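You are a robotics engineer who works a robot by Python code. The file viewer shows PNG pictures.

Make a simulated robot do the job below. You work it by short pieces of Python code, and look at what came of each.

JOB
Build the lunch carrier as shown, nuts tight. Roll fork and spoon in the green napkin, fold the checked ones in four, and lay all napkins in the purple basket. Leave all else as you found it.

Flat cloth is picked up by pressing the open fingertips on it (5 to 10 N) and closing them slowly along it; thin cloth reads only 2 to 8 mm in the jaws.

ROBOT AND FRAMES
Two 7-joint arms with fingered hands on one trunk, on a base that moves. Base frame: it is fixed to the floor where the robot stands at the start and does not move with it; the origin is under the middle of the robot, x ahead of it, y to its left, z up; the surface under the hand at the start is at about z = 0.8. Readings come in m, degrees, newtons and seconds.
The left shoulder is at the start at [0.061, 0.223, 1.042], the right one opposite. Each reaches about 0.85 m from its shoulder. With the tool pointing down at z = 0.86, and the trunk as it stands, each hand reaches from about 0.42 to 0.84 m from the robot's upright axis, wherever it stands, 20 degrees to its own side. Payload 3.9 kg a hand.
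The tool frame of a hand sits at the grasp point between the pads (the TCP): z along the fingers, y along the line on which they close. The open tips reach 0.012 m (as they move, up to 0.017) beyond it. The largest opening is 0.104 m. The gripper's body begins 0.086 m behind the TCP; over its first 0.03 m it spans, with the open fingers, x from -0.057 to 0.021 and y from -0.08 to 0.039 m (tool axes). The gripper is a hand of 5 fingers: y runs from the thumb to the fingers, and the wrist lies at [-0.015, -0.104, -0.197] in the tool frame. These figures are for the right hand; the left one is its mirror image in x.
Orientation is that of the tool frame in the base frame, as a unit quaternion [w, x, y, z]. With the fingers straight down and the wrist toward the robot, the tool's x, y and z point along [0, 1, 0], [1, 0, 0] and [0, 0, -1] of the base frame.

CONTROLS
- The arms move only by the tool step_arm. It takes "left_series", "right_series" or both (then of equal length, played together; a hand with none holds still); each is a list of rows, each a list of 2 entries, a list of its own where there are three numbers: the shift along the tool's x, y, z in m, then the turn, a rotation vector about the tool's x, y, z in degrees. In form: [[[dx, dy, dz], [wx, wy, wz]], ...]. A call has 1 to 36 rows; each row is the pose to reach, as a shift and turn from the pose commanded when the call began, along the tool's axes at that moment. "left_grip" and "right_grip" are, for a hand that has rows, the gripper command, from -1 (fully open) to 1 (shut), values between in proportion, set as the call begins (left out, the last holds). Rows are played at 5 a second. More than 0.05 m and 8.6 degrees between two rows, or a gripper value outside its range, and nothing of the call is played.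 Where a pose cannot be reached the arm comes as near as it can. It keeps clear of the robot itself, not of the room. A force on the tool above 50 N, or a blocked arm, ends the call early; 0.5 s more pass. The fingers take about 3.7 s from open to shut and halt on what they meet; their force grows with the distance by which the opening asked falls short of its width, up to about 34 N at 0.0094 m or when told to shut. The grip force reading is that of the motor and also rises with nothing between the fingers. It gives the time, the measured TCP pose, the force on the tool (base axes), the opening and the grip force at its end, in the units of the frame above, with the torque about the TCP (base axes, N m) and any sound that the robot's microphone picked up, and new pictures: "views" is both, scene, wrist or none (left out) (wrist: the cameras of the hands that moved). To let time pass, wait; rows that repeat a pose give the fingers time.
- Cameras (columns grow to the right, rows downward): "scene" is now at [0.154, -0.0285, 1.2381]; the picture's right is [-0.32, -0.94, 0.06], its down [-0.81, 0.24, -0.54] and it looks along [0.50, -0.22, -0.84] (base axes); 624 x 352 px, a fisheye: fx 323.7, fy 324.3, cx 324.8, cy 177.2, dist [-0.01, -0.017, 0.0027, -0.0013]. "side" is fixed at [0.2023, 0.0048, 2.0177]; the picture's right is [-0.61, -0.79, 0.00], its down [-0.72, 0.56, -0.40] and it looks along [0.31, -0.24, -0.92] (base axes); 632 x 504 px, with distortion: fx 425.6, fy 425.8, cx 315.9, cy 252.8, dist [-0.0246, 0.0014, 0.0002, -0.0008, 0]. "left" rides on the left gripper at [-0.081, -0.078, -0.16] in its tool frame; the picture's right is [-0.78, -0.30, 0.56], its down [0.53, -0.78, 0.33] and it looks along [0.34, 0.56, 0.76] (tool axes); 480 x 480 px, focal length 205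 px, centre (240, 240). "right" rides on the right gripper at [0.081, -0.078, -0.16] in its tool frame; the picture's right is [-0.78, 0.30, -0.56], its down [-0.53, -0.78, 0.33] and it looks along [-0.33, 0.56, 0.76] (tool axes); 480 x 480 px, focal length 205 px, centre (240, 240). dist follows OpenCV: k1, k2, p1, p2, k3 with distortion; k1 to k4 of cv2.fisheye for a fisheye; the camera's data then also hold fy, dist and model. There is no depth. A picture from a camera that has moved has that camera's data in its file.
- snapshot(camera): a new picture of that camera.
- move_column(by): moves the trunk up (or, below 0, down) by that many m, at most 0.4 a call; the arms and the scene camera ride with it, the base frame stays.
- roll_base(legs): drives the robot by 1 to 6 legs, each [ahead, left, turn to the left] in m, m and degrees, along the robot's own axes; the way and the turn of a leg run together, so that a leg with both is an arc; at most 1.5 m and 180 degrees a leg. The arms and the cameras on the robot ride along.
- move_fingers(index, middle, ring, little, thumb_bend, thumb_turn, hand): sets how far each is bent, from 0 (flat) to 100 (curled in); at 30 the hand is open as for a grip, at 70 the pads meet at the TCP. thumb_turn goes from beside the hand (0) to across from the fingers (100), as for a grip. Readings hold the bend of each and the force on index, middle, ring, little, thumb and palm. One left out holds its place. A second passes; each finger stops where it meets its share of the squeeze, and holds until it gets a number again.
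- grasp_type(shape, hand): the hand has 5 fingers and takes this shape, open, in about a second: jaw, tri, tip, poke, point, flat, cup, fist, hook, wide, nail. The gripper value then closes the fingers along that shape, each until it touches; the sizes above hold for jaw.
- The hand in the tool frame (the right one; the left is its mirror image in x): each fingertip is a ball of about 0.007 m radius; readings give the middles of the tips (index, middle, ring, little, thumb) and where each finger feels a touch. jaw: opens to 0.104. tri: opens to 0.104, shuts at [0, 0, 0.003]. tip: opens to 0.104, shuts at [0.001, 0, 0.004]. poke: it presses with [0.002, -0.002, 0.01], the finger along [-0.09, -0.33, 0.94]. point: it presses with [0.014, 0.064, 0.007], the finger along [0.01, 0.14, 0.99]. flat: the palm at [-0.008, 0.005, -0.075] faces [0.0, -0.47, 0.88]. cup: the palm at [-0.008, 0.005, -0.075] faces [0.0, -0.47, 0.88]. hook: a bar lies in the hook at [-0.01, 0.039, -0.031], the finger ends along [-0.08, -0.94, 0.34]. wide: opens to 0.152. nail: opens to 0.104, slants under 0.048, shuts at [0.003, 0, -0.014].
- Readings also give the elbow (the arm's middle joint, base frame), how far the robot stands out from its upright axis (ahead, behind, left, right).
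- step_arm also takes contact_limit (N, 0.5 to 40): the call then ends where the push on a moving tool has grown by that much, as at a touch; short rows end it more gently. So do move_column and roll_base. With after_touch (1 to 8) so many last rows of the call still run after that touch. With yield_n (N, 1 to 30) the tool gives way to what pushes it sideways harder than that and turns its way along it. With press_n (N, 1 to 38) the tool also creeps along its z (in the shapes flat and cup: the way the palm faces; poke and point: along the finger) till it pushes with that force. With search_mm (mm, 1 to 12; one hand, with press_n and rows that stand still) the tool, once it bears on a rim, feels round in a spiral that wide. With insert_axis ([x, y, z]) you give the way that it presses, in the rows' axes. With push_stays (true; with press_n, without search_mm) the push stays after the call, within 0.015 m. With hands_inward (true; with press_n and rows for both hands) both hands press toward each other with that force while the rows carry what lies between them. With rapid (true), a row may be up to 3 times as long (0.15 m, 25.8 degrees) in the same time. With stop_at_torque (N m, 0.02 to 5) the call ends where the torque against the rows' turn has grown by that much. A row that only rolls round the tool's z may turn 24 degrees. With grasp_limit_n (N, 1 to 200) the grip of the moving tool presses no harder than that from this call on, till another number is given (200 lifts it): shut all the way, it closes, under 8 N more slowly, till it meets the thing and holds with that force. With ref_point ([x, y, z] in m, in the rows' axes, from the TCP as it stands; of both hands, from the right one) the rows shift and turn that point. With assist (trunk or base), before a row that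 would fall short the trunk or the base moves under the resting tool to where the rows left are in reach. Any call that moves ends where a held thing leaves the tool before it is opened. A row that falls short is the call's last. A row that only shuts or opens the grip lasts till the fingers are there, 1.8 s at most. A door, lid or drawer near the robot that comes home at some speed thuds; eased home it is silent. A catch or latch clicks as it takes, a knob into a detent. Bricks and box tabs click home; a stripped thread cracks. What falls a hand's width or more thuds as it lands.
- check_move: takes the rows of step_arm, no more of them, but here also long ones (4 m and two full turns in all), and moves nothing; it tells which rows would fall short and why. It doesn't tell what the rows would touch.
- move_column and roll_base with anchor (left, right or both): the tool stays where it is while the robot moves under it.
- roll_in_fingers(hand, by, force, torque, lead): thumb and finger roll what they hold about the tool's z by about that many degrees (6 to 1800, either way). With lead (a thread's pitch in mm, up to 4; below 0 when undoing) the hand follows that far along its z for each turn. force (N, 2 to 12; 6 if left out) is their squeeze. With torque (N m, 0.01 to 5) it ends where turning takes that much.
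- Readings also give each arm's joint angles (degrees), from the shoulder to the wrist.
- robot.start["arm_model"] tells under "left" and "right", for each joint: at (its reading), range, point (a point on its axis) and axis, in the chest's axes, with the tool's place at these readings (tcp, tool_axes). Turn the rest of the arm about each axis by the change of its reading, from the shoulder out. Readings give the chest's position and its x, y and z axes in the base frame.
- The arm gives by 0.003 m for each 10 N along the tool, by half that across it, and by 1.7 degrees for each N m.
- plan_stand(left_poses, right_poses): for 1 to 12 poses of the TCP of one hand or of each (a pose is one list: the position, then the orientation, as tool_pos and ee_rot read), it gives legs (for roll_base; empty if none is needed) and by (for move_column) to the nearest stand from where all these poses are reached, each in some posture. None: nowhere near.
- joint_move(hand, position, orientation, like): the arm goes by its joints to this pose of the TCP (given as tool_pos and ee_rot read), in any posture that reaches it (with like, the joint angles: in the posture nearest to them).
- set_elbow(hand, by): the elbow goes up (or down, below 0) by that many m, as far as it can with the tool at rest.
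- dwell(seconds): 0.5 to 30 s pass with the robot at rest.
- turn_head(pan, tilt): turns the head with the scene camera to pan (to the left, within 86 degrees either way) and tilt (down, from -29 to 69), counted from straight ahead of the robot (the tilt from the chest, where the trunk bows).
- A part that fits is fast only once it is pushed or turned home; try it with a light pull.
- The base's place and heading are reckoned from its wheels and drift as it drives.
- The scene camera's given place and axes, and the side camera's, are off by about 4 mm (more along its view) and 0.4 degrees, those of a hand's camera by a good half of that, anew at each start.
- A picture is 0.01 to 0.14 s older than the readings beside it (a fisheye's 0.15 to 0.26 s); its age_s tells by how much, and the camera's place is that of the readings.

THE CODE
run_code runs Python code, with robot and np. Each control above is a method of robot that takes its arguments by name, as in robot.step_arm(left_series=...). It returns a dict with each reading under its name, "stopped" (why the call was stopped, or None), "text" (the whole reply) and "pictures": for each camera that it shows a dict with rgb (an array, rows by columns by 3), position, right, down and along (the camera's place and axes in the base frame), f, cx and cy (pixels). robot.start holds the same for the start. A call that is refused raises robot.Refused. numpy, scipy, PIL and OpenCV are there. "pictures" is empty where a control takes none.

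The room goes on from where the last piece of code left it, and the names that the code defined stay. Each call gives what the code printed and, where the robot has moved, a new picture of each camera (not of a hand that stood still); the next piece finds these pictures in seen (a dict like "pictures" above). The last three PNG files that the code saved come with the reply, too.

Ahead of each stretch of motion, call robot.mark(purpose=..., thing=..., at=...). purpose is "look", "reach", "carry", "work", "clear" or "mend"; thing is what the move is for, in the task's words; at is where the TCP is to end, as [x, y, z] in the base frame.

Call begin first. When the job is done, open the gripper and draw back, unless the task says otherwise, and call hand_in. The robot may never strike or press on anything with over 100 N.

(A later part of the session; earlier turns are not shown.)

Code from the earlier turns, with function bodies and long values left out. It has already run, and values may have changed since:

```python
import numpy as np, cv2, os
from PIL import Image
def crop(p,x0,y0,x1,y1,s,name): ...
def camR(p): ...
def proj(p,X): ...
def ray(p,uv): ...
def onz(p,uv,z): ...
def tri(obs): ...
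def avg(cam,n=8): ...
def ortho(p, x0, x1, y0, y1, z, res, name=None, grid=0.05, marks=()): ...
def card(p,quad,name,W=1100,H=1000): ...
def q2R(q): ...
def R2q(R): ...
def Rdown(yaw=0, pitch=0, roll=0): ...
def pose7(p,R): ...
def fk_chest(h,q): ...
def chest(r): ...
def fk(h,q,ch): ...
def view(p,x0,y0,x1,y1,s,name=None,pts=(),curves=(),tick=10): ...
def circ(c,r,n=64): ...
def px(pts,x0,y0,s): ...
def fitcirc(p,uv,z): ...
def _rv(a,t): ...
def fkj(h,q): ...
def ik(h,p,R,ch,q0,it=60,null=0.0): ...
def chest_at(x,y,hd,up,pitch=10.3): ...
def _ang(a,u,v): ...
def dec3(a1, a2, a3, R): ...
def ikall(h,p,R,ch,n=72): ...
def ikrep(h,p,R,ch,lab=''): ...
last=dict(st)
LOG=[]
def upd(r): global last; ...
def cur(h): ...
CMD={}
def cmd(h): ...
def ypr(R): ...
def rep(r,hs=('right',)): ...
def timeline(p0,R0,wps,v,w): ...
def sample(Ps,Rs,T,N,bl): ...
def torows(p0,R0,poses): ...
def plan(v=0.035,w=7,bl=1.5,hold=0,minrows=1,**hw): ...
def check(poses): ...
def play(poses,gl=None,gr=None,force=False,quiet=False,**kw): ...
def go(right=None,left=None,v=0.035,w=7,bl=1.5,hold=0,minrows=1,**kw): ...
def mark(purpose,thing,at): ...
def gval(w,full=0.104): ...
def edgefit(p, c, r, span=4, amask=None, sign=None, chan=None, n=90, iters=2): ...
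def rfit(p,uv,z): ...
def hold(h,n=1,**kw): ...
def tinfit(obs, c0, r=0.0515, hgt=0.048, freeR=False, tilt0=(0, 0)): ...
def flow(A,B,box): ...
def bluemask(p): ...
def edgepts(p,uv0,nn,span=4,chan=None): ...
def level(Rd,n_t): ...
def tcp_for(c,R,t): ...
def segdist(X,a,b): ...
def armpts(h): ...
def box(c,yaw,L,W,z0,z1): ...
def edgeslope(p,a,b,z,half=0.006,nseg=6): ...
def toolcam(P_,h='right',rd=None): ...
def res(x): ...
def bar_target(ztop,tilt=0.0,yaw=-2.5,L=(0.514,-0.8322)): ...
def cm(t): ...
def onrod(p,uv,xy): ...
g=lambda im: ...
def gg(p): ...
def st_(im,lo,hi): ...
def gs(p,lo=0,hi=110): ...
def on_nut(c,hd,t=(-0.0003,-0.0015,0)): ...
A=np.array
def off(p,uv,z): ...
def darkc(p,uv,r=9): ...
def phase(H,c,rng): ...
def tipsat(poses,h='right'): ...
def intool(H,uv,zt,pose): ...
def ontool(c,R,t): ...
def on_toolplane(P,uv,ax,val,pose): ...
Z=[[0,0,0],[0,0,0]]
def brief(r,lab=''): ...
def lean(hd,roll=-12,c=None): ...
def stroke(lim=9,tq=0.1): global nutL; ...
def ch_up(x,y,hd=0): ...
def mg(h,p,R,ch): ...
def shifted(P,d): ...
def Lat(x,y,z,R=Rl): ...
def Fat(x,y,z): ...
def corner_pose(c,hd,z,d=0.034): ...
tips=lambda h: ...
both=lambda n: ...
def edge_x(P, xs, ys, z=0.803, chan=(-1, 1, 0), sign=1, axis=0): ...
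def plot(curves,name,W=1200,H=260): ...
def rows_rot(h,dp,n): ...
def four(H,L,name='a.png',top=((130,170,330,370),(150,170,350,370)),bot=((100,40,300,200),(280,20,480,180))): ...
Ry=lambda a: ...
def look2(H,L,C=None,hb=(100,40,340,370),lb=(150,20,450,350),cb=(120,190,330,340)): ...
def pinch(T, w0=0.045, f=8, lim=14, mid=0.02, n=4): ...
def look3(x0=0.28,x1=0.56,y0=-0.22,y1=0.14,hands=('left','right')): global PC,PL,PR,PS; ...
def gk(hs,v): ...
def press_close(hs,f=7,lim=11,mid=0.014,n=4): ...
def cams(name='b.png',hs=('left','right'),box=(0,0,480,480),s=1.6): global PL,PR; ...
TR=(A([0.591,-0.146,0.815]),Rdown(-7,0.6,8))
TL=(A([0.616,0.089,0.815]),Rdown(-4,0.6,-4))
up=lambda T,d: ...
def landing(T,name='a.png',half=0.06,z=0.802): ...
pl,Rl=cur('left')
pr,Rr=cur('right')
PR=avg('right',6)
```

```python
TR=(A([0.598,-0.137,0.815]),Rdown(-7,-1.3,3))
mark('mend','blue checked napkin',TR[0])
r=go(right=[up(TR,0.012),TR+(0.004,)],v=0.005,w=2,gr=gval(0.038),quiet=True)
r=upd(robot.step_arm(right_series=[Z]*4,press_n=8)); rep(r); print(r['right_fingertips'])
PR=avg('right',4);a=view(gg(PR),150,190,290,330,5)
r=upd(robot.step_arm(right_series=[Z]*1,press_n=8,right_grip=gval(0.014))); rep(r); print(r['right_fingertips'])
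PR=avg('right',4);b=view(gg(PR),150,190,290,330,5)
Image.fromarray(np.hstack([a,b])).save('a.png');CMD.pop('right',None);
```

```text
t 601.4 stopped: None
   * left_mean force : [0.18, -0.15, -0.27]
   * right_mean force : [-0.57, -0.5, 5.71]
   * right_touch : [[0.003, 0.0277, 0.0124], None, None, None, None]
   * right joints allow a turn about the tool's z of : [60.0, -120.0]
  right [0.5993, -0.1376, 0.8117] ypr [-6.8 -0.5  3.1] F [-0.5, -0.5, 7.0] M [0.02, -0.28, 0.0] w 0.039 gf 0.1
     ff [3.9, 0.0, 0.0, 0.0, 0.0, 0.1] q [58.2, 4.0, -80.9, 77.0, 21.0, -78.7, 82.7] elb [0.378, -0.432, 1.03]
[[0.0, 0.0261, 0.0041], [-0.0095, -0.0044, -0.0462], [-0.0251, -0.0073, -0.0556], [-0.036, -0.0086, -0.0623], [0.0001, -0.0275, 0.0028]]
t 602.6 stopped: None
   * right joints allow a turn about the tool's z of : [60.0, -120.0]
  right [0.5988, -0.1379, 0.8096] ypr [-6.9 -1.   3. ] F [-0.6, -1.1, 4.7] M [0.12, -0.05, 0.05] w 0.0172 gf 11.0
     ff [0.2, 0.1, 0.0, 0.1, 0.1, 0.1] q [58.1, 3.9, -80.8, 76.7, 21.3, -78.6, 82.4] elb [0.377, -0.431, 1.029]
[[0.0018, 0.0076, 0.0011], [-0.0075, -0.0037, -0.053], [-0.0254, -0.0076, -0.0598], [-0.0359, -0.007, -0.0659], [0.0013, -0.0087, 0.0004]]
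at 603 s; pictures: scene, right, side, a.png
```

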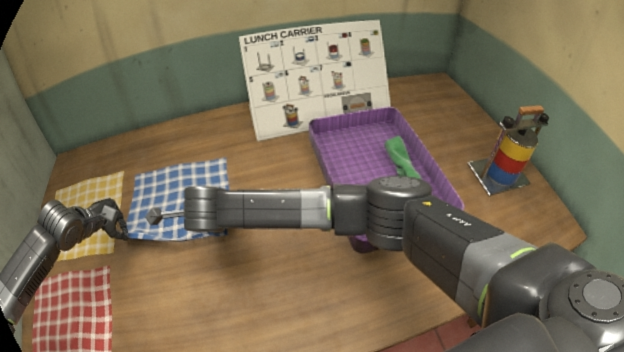

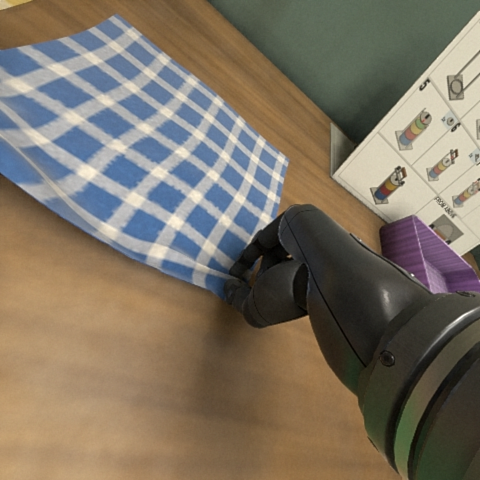

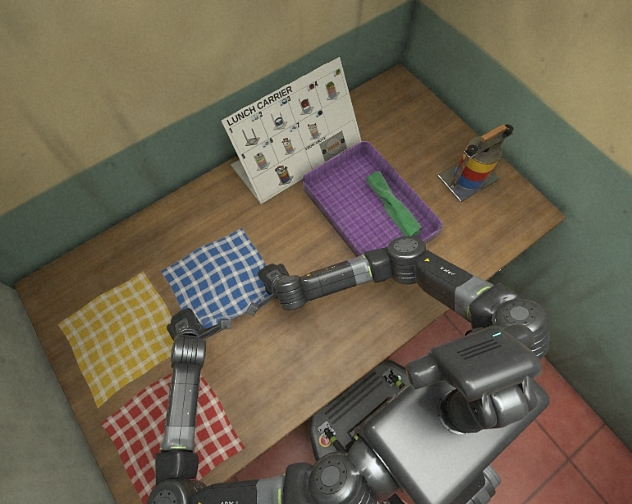

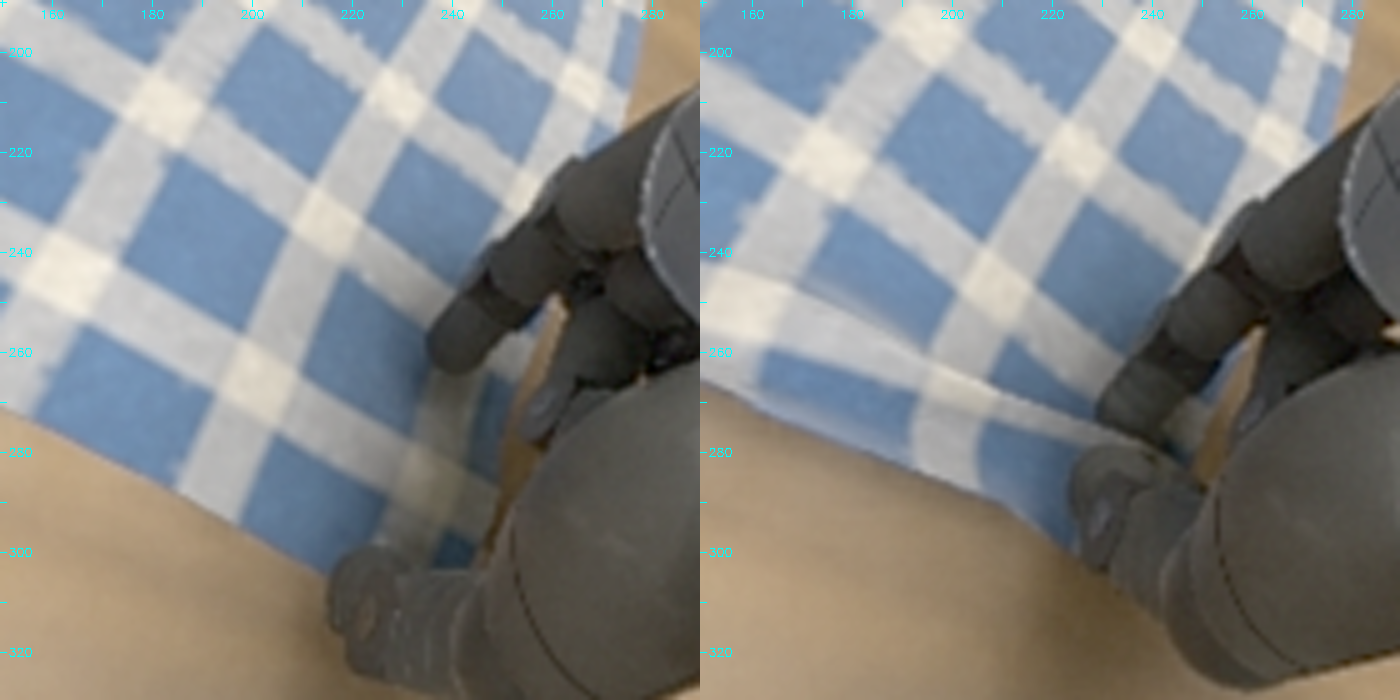

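```python
r=hold('right',1,gr=1,grasp_limit_n=11,quiet=True); CMD.pop('right',None)
pr,Rr=cur('right')
mark('work','blue checked napkin',pr+[0,0,0.04])
r=go(right=[(pr+[0,0,0.012],Rr,0.004),(pr+[0.0,-0.004,0.04],Rr)],v=0.009)
print(r['right_fingertips'],r['left_grip_width'],r['left_grasp_force'],r['left_fingertips'])
cams(box=(0,60,340,400),s=2.3)
ch=chest(last)
for x in (0.48,0.52,0.56):
    for pt in (0,12,25):
        print(x,pt,[ (mg('right',A([x,y-0.113,1.06]),Rdown(0,pt,10),ch),mg('left',A([x,y+0.113,1.06]),Rdown(0,pt,-10),ch)) for y in (-0.03,-0.1,-0.17)])
```

```text
t 605.4 stopped: None
   * right joints allow a turn about the tool's z of : [60.0, -130.0]
  right [0.5991, -0.1419, 0.8477] ypr [-6.9 -1.1  2.9] F [-0.4, -0.3, -0.1] M [0.05, -0.07, 0.01] w 0.0086 gf 11.3
     ff [0.0, 0.0, 0.0, 0.1, 0.1, 0.0] q [60.4, 5.2, -78.2, 81.5, 23.5, -83.6, 80.9] elb [0.385, -0.439, 1.041]
[[0.002, 0.0067, 0.0027], [-0.0079, -0.0022, -0.0594], [-0.0254, -0.0038, -0.065], [-0.0363, -0.0051, -0.0697], [0.0006, -0.0069, 0.0008]] 0.0055 11.2 [[-0.0019, 0.0058, 0.0027], [0.0077, -0.0023, -0.06], [0.0247, -0.0038, -0.0645], [0.0371, -0.0061, -0.07], [-0.0013, -0.0078, 0.0025]]
0.48 0 [(26, 12), (17, 9), (11, 8)]
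0.48 12 [(20, 4), (10, 0), (4, 0)]
0.48 25 [(16, -1), (6, -1), (-1, -1)]
0.52 0 [(33, 20), (25, 17), (19, 16)]
0.52 12 [(26, 12), (17, 8), (11, 8)]
0.52 25 [(22, 4), (12, 1), (5, 1)]
0.56 0 [(38, 28), (33, 25), (28, 25)]
0.56 12 [(33, 19), (25, 16), (19, 16)]
0.56 25 [(28, 12), (19, 9), (13, 9)]
at 605 s; pictures: scene, right, side, b.png
```

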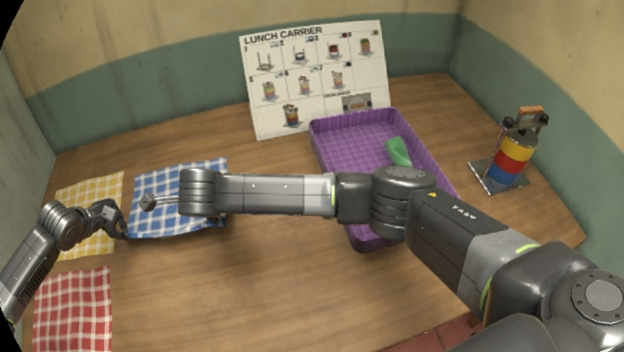

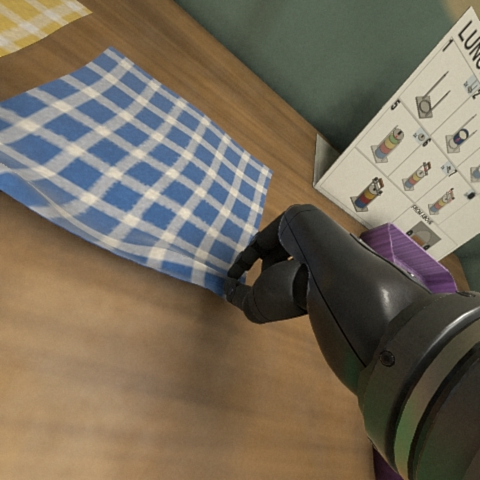

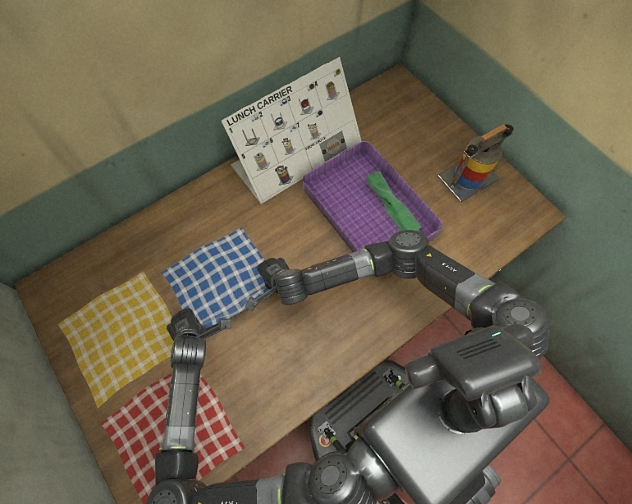

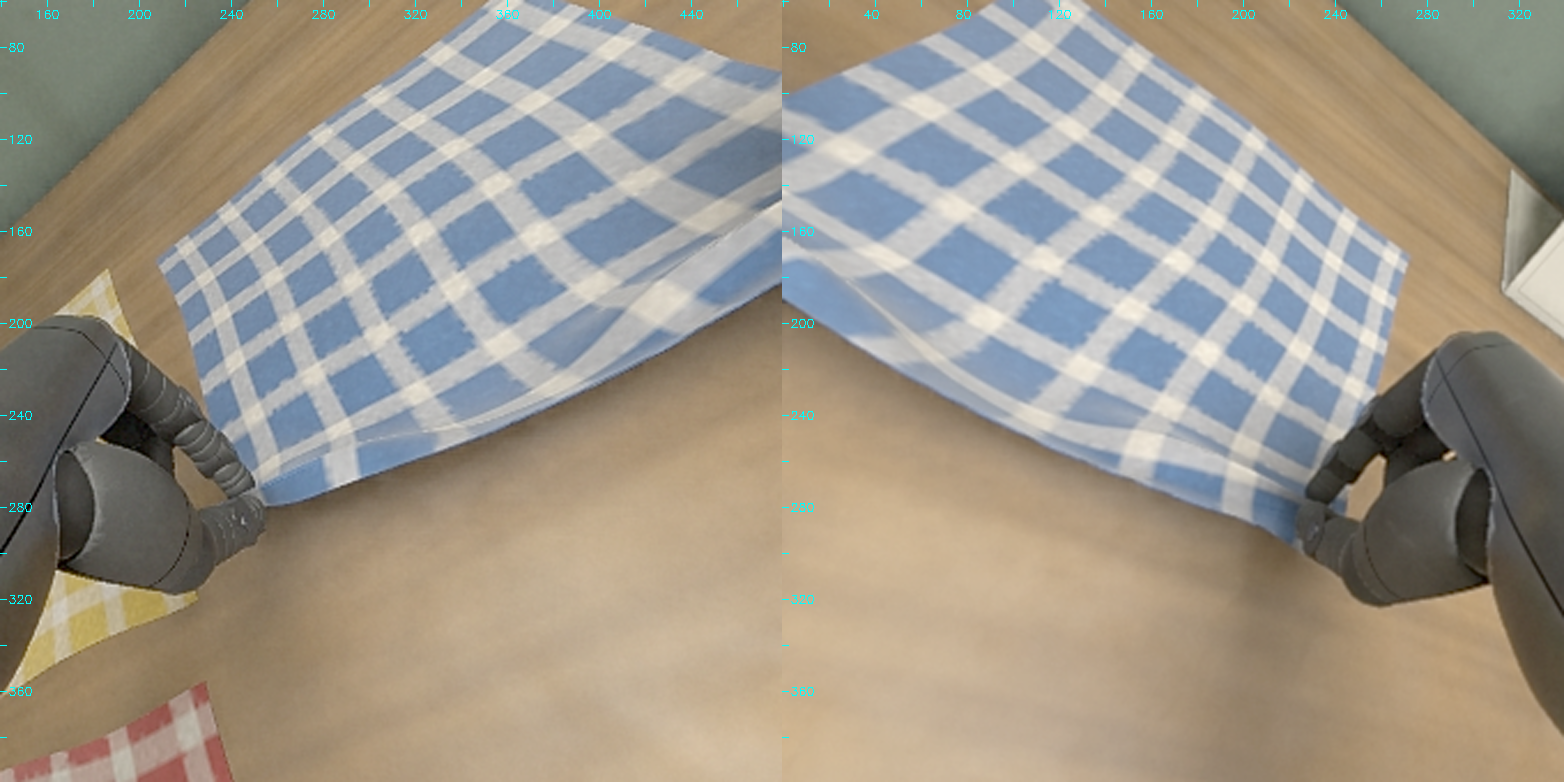

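```python
def pair(x,y,z,d=0.232,yaw=0,pt=0,ro=6,toe=0):
    e=A([-np.sin(np.radians(yaw)),np.cos(np.radians(yaw)),0]); c=A([x,y,z])
    return {'right':(c-e*d/2,Rdown(yaw+toe,pt,ro)),'left':(c+e*d/2,Rdown(yaw-toe,pt,-ro))}
def go2(seq,**kw):
    return go(right=[s['right'] for s in seq],left=[s['left'] for s in seq],**kw)
mark('work','blue checked napkin',[0.515,-0.226,1.055])
r=go2([pair(0.585,-0.032,0.93,0.231,-3,0,4),pair(0.55,-0.06,1.02,0.232,-1,-3,6),pair(0.515,-0.11,1.055,0.232,0,-5,6)],v=0.022,w=4,bl=2.5)
PC=avg('scene',4);PS=avg('side',4)
Image.fromarray(np.hstack([view(gg(PC),60,60,360,330,3),view(gg(PS),150,220,400,445,3.6)])).save('a.png')
cams()
```

```text
t 608.9 stopped: None
   * left joints allow a turn about the tool's z of : [210.0, -140.0]
   * right joints allow a turn about the tool's z of : [130.0, -230.0]
  right [0.5156, -0.2259, 1.0525] ypr [-0.5 -5.5  6.1] F [-0.2, -0.3, -0.6] M [0.07, -0.05, 0.01] w 0.0086 gf 11.2
     ff [0.0, 0.0, 0.0, 0.0, 0.0, 0.0] q [79.9, 24.2, -67.5, 115.6, 55.8, -101.7, 81.8] elb [0.402, -0.546, 1.152]
  left [0.5165, 0.0058, 1.0528] ypr [-0.1 -5.4 -6.1] F [-0.3, -0.1, -0.1] M [0.0, -0.01, 0.0] w 0.0055 gf 11.1
     ff [0.0, 0.1, 0.1, 0.0, 0.1, 0.0] q [72.8, 58.1, -56.9, 123.9, 66.1, -89.3, 60.7] elb [0.285, 0.287, 1.155]
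at 609 s; pictures: scene, right, left, side, a.png, b.png
```

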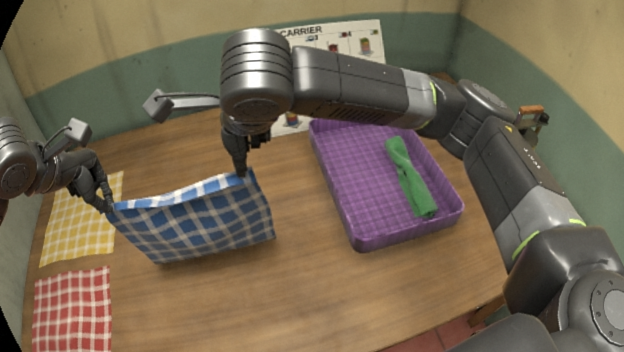

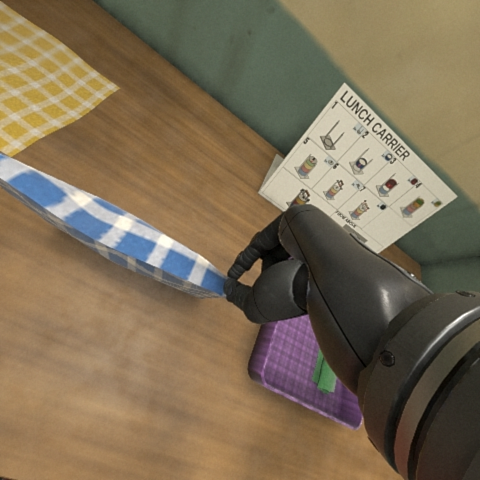

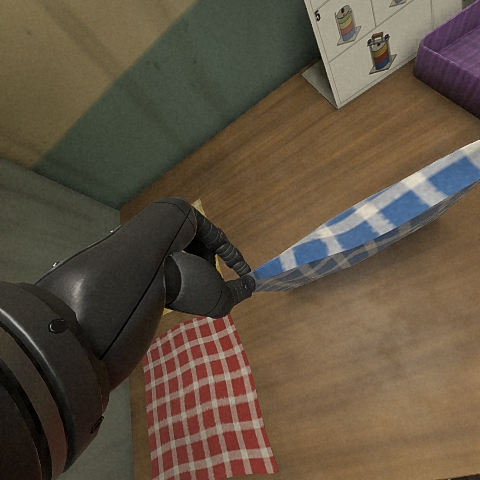

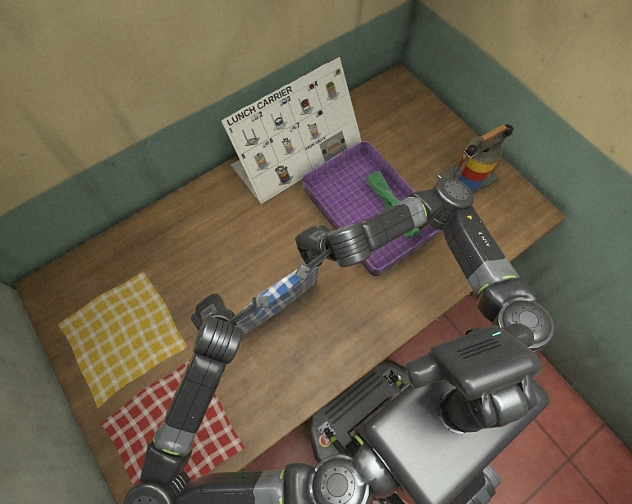

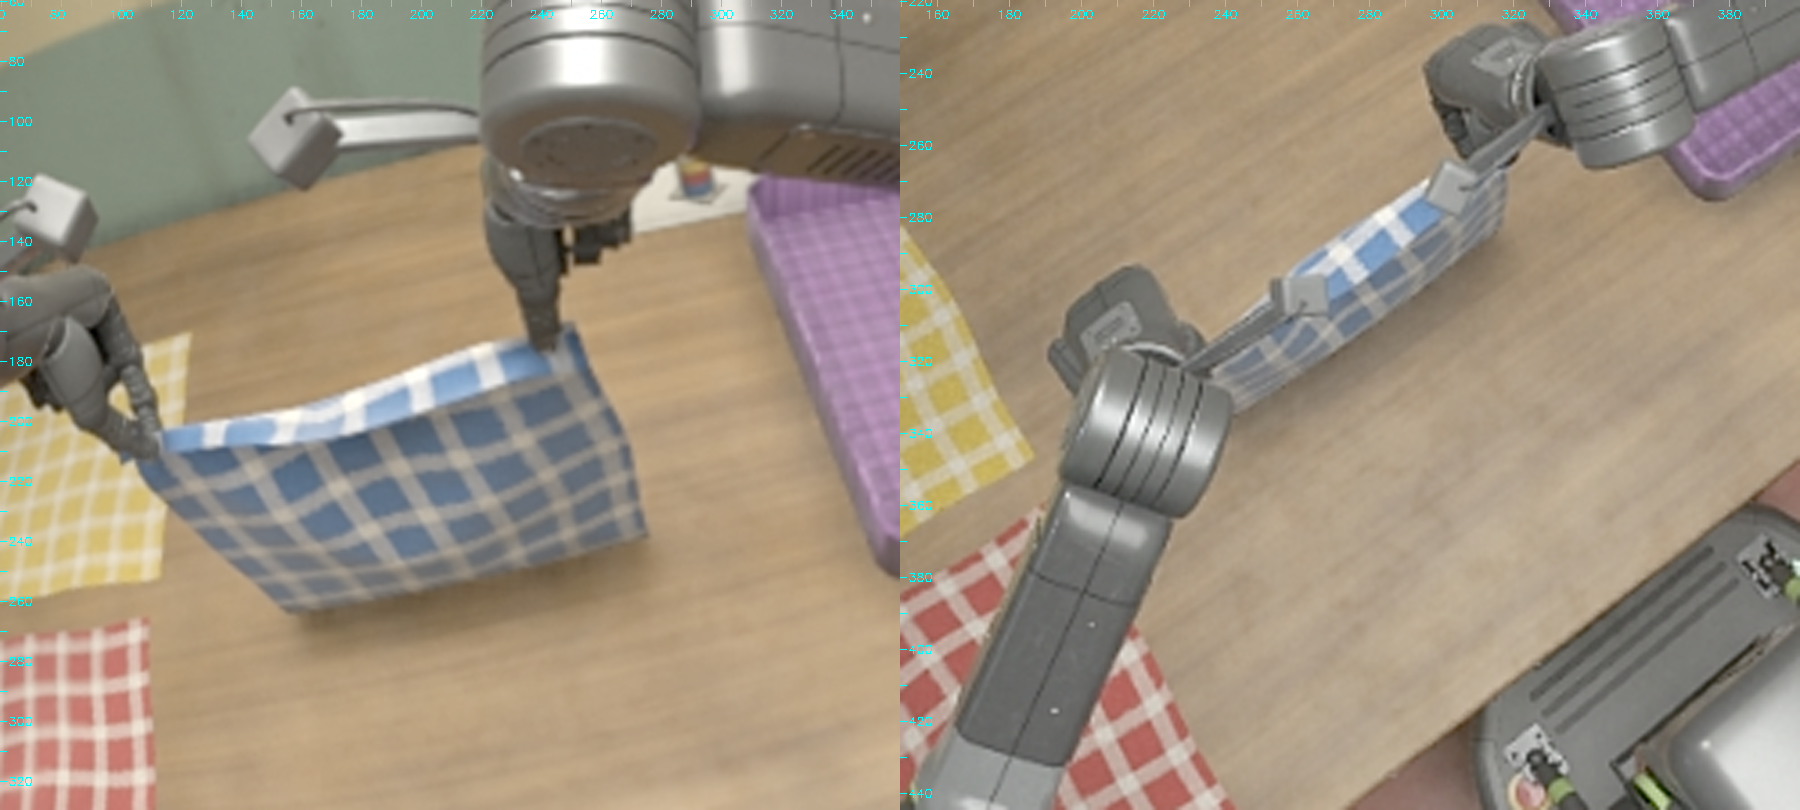

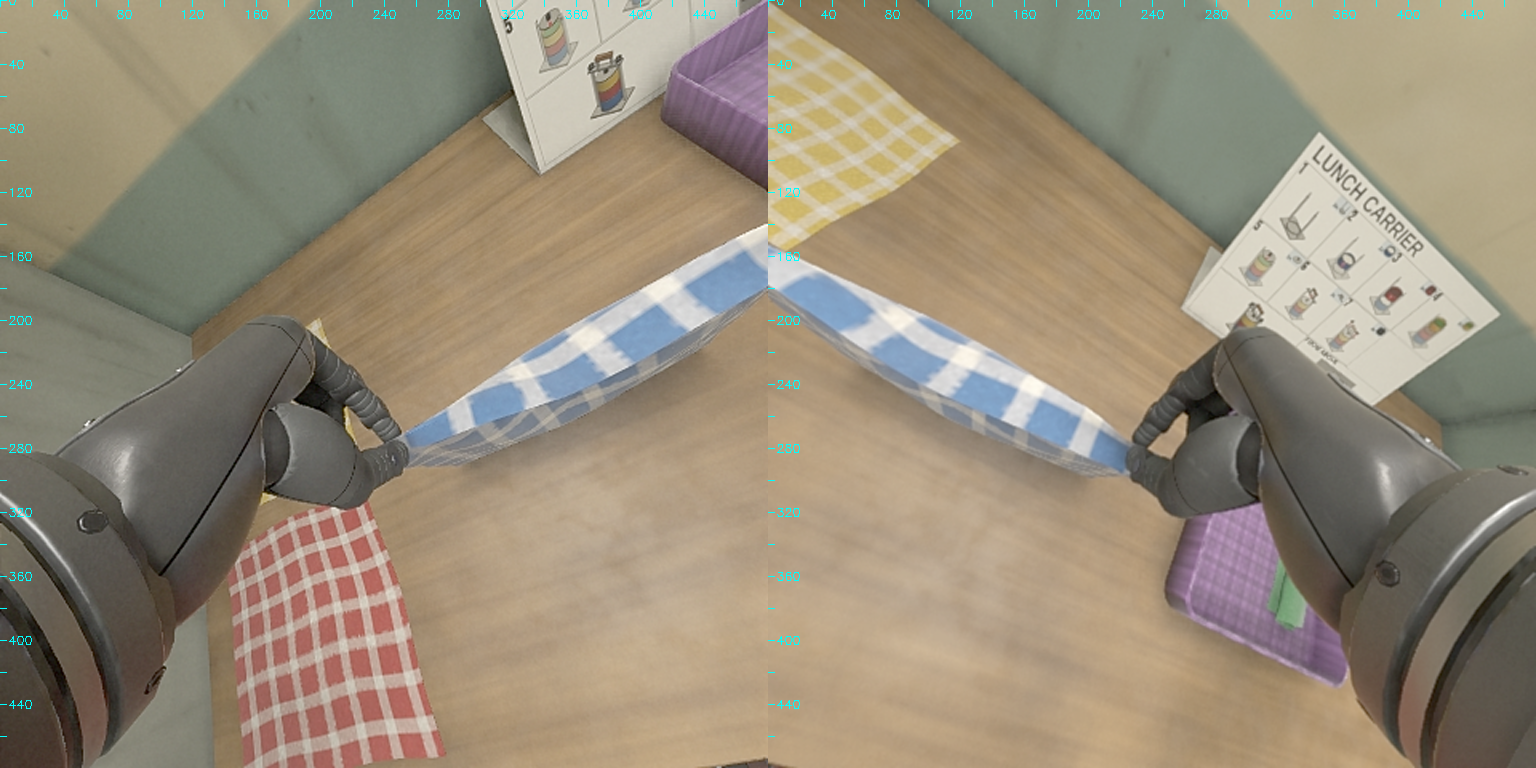

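```python
C=shifted(PC,[0,-0.013,0])
def onx(P,uv,x):
    d=ray(P,A(uv,float)); o=A(P['position']); return o+d*(x-o[0])/d[0]
print([np.round(onx(C,uv,0.515),3) for uv in [(155.5,263),(215,253),(275,238.5)]])
mark('work','blue checked napkin',[0.675,-0.226,0.90])
r=go2([pair(0.545,-0.11,1.028,0.232,0,-3,6),pair(0.615,-0.11,0.965,0.232,0,3,6),pair(0.675,-0.11,0.905,0.232,0,8,6)],v=0.016,w=4,bl=2)
look3(0.42,0.76,-0.30,0.08)
```

```text
[array([ 0.515, -0.003,  0.858]), array([ 0.515, -0.133,  0.842]), array([ 0.515, -0.262,  0.837])]
t 613.2 stopped: None
   * left joints allow a turn about the tool's z of : [120.0, -140.0]
   * right joints allow a turn about the tool's z of : [100.0, -120.0]
  right [0.6745, -0.2268, 0.9017] ypr [-0.6  7.6  6.2] F [-0.6, -0.7, 0.3] M [0.08, -0.05, 0.04] w 0.0086 gf 11.4
     ff [0.0, 0.0, 0.0, 0.0, 0.0, 0.0] q [67.5, 20.2, -78.3, 86.2, 27.8, -68.7, 73.7] elb [0.39, -0.523, 1.082]
  left [0.6757, 0.0061, 0.9029] ypr [-0.2  7.9 -5.9] F [0.1, 0.0, 0.0] M [-0.04, 0.04, -0.01] w 0.0055 gf 11.1
     ff [0.0, 0.0, 0.0, 0.0, 0.0, 0.1] q [58.9, 45.2, -65.7, 94.4, 36.6, -57.6, 55.3] elb [0.314, 0.237, 1.081]
at 613 s; pictures: scene, right, left, side, a.png, b.png
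```

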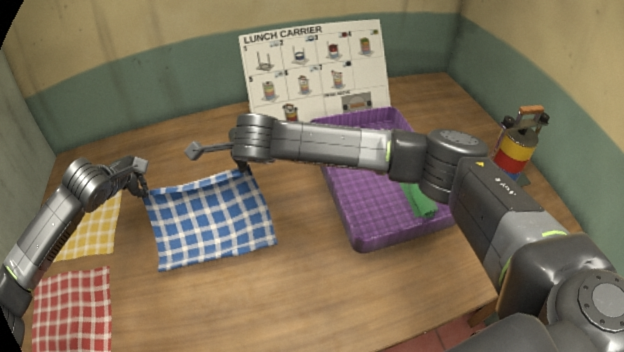

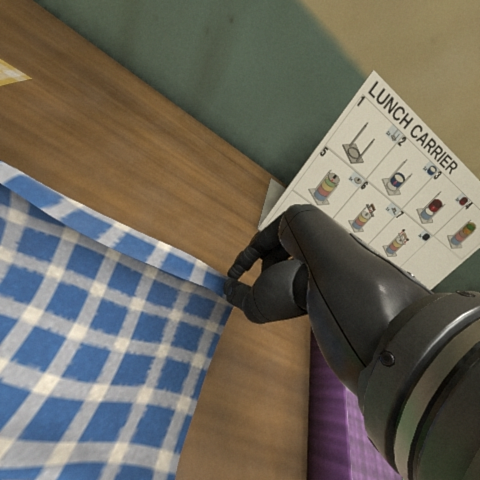

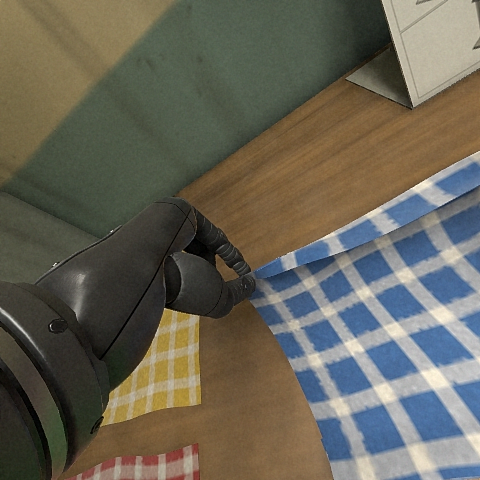

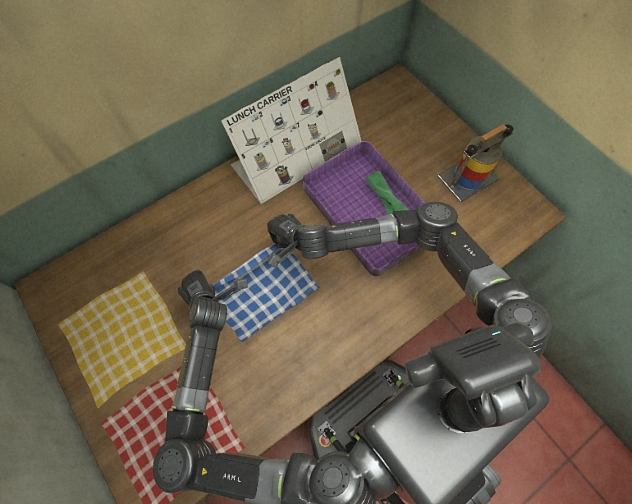

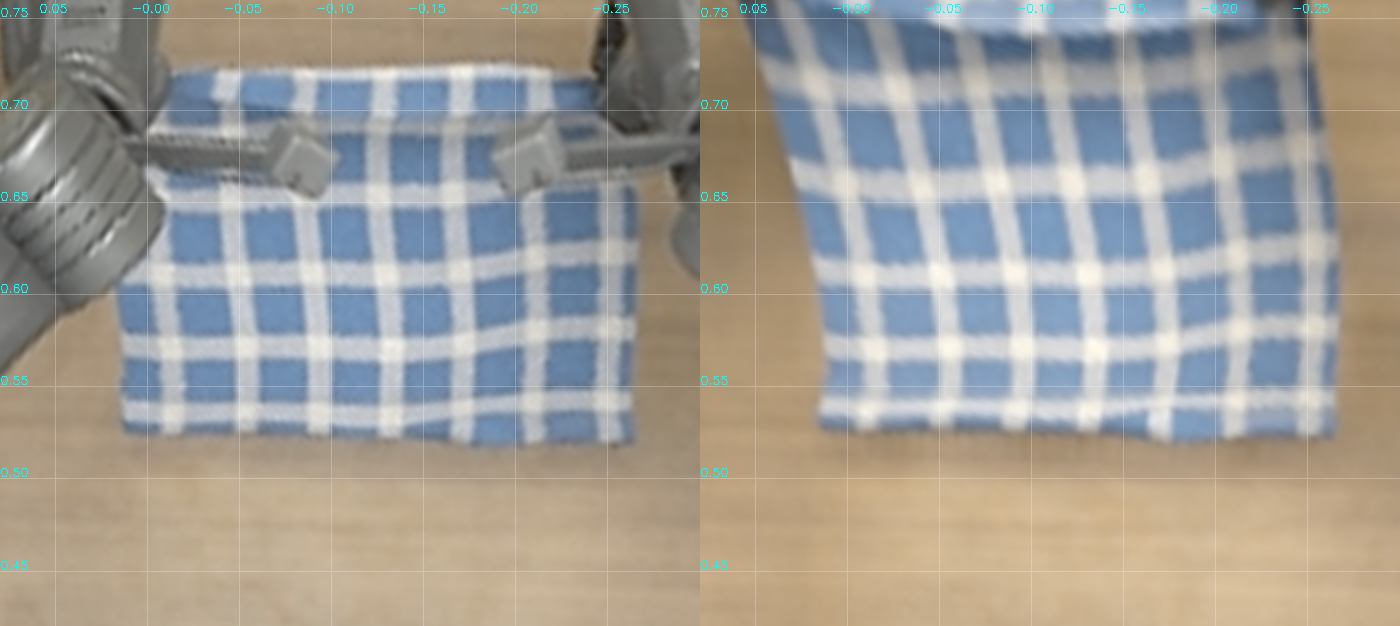

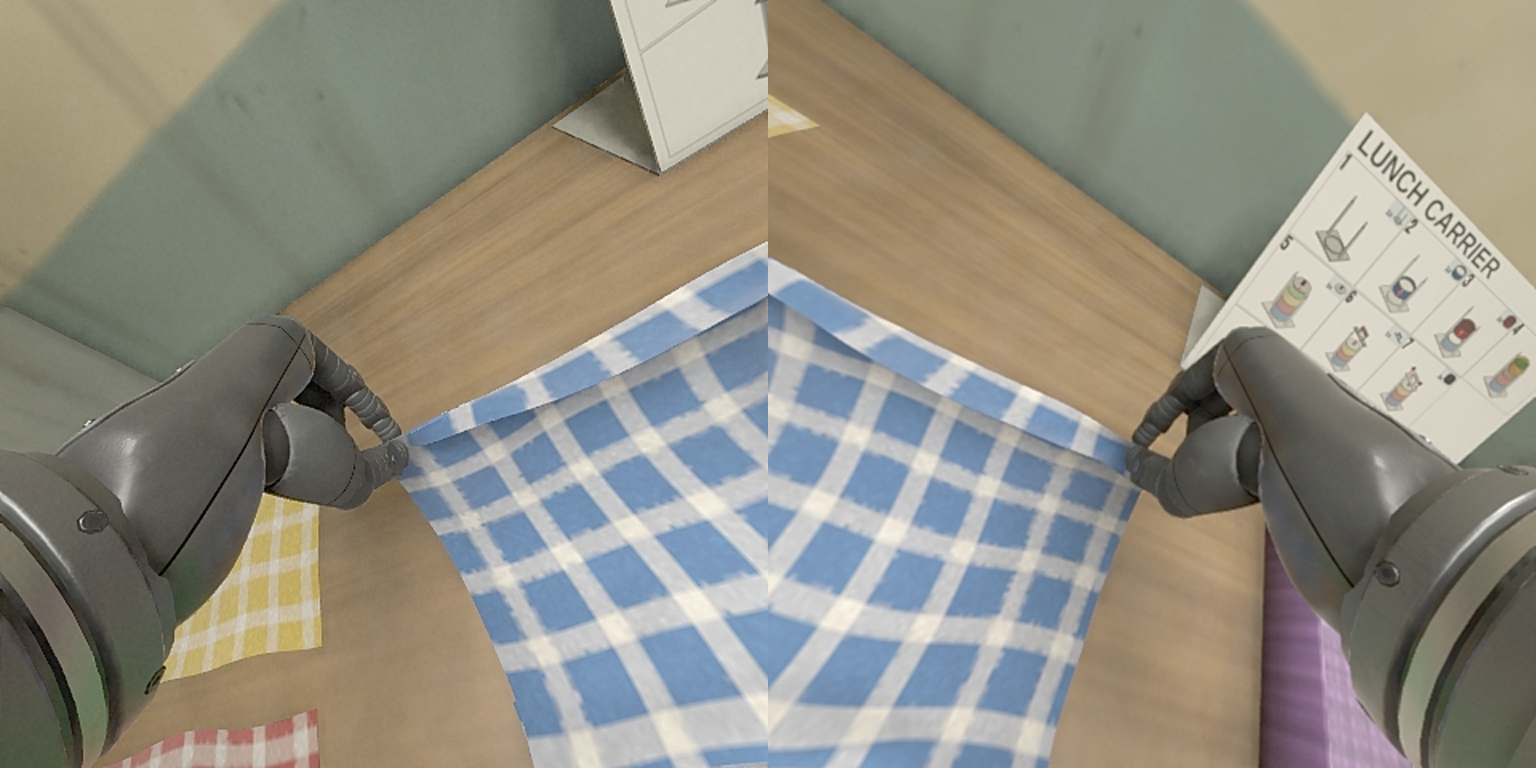

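```python
Image.fromarray(np.vstack([view(gg(PC),135,160,295,285,7),view(gg(PS),200,235,340,345,8)])).save('a.png')
```

```text
at 613 s; pictures: a.png
```

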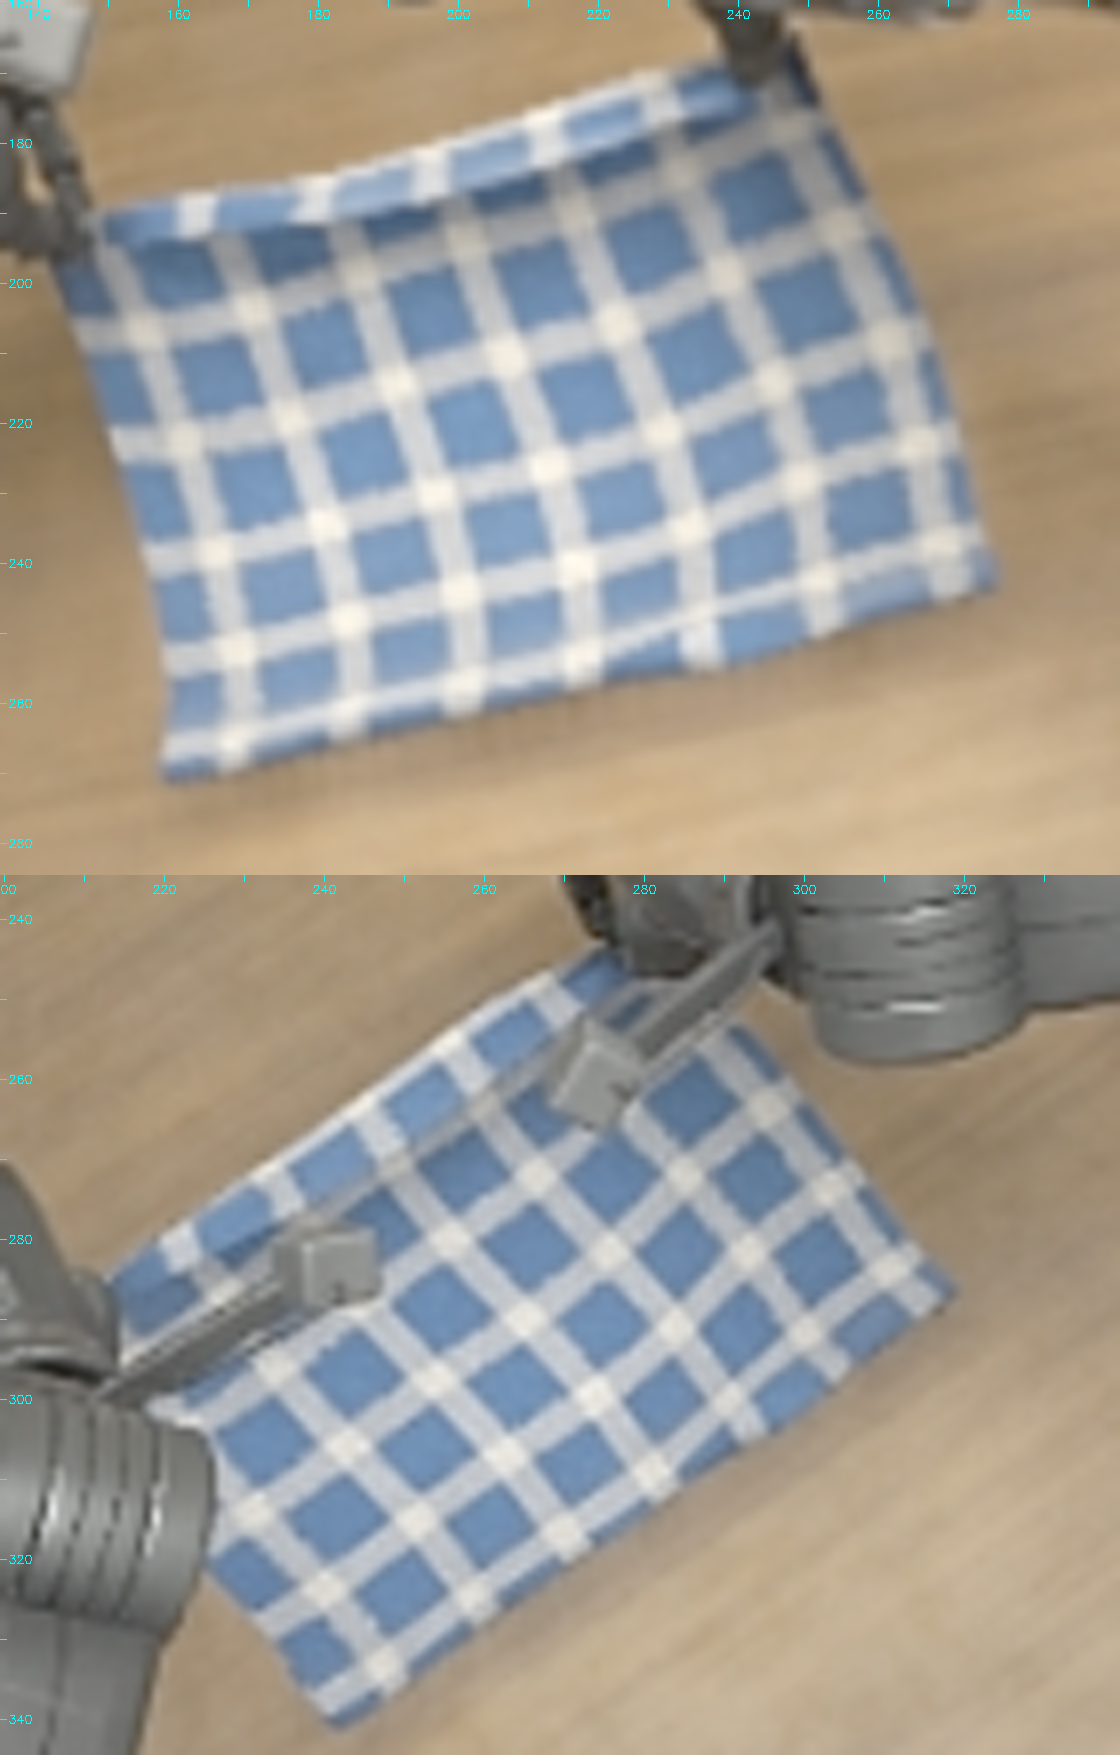

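```python
ch=chest(last)
for x,z,pt,ro in [(0.46,1.08,-15,10),(0.46,1.08,-25,10),(0.45,1.04,-15,10),(0.45,1.04,-25,15),(0.48,1.08,-15,10)]:
    s=pair(x,-0.11,z,0.232,0,pt,ro); print(x,z,pt,ro)
    for h in s: ikrep(h,*s[h],ch,h)
mark('mend','blue checked napkin',[0.47,-0.226,1.08])
r=go2([pair(0.61,-0.11,0.985,0.232,0,0,6),pair(0.53,-0.11,1.07,0.232,0,-10,8),pair(0.47,-0.11,1.08,0.232,0,-17,10)],v=0.02,w=4,bl=2.5)
PC=avg('scene',4);PS=avg('side',4)
Image.fromarray(np.hstack([view(gg(PC),40,120,310,330,3.6),view(gg(PS),170,240,380,429,4)])).save('a.png')
cams()
```

```text
0.46 1.08 -15 10
   right 21 mg 24 [ 137.   24. -123.  120.   99.  -51.   91.] elb [ 0.32 -0.54  1.42] range y [-0.58 -0.45] z [1.13 1.49]
   left 25 mg 18 [ 98.  66. -80. 126.  87. -83.  64.] elb [0.26 0.31 1.23] range y [0.21 0.31] z [1.08 1.45]
0.46 1.08 -25 10
   right 21 mg 32 [ 126.   27. -114.  112.  107.  -61.   79.] elb [ 0.35 -0.56  1.37] range y [-0.57 -0.45] z [1.13 1.48]
   left 24 mg 26 [ 99.  62. -81. 118.  96. -87.  59.] elb [0.28 0.3  1.23] range y [0.21 0.3 ] z [1.11 1.44]
0.45 1.04 -15 10
   right 22 mg 21 [ 133.   22. -125.  123.   90.  -48.   99.] elb [ 0.34 -0.53  1.4 ] range y [-0.58 -0.44] z [1.08 1.48]
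   left 25 mg 14 [ 97.  68. -86. 130.  82. -77.  66.] elb [0.25 0.32 1.22] range y [0.21 0.32] z [1.05 1.45]
0.45 1.04 -25 15
   right 22 mg 27 [ 122.   30. -117.  117.  100.  -53.   84.] elb [ 0.36 -0.57  1.35] range y [-0.6  -0.48] z [1.06 1.46]
   left 25 mg 22 [ 95.  67. -84. 122.  94. -78.  57.] elb [0.25 0.31 1.21] range y [0.21 0.31] z [1.05 1.43]
0.48 1.08 -15 10
   right 21 mg 28 [ 131.   25. -118.  116.   97.  -56.   88.] elb [ 0.34 -0.55  1.39] range y [-0.58 -0.45] z [1.13 1.49]
   left 25 mg 22 [ 99.  64. -81. 122.  87. -82.  62.] elb [0.27 0.31 1.23] range y [0.21 0.31] z [1.09 1.45]
t 617.3 stopped: None
   * left joints allow a turn about the tool's z of : [200.0, -140.0]
   * right joints allow a turn about the tool's z of : [130.0, -220.0]
  right [0.4712, -0.2263, 1.078] ypr [ -0.5 -17.4  10.3] F [-0.2, -1.2, -0.5] M [0.19, -0.05, 0.01] w 0.0082 gf 11.2
     ff [0.1, 0.0, 0.1, 0.0, 0.0, 0.0] q [86.0, 27.4, -67.4, 115.7, 75.1, -98.8, 85.3] elb [0.399, -0.563, 1.1869]
  left [0.4713, 0.0064, 1.0785] ypr [ -0.  -17.3 -10. ] F [-0.6, -0.5, 0.3] M [0.09, -0.04, 0.02] w 0.0055 gf 11.4
     ff [0.1, 0.0, 0.1, 0.0, 0.0, 0.0] q [75.4, 59.3, -53.0, 122.2, 83.0, -95.7, 60.1] elb [0.281, 0.291, 1.168]
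at 618 s; pictures: scene, right, left, side, a.png, b.png
```

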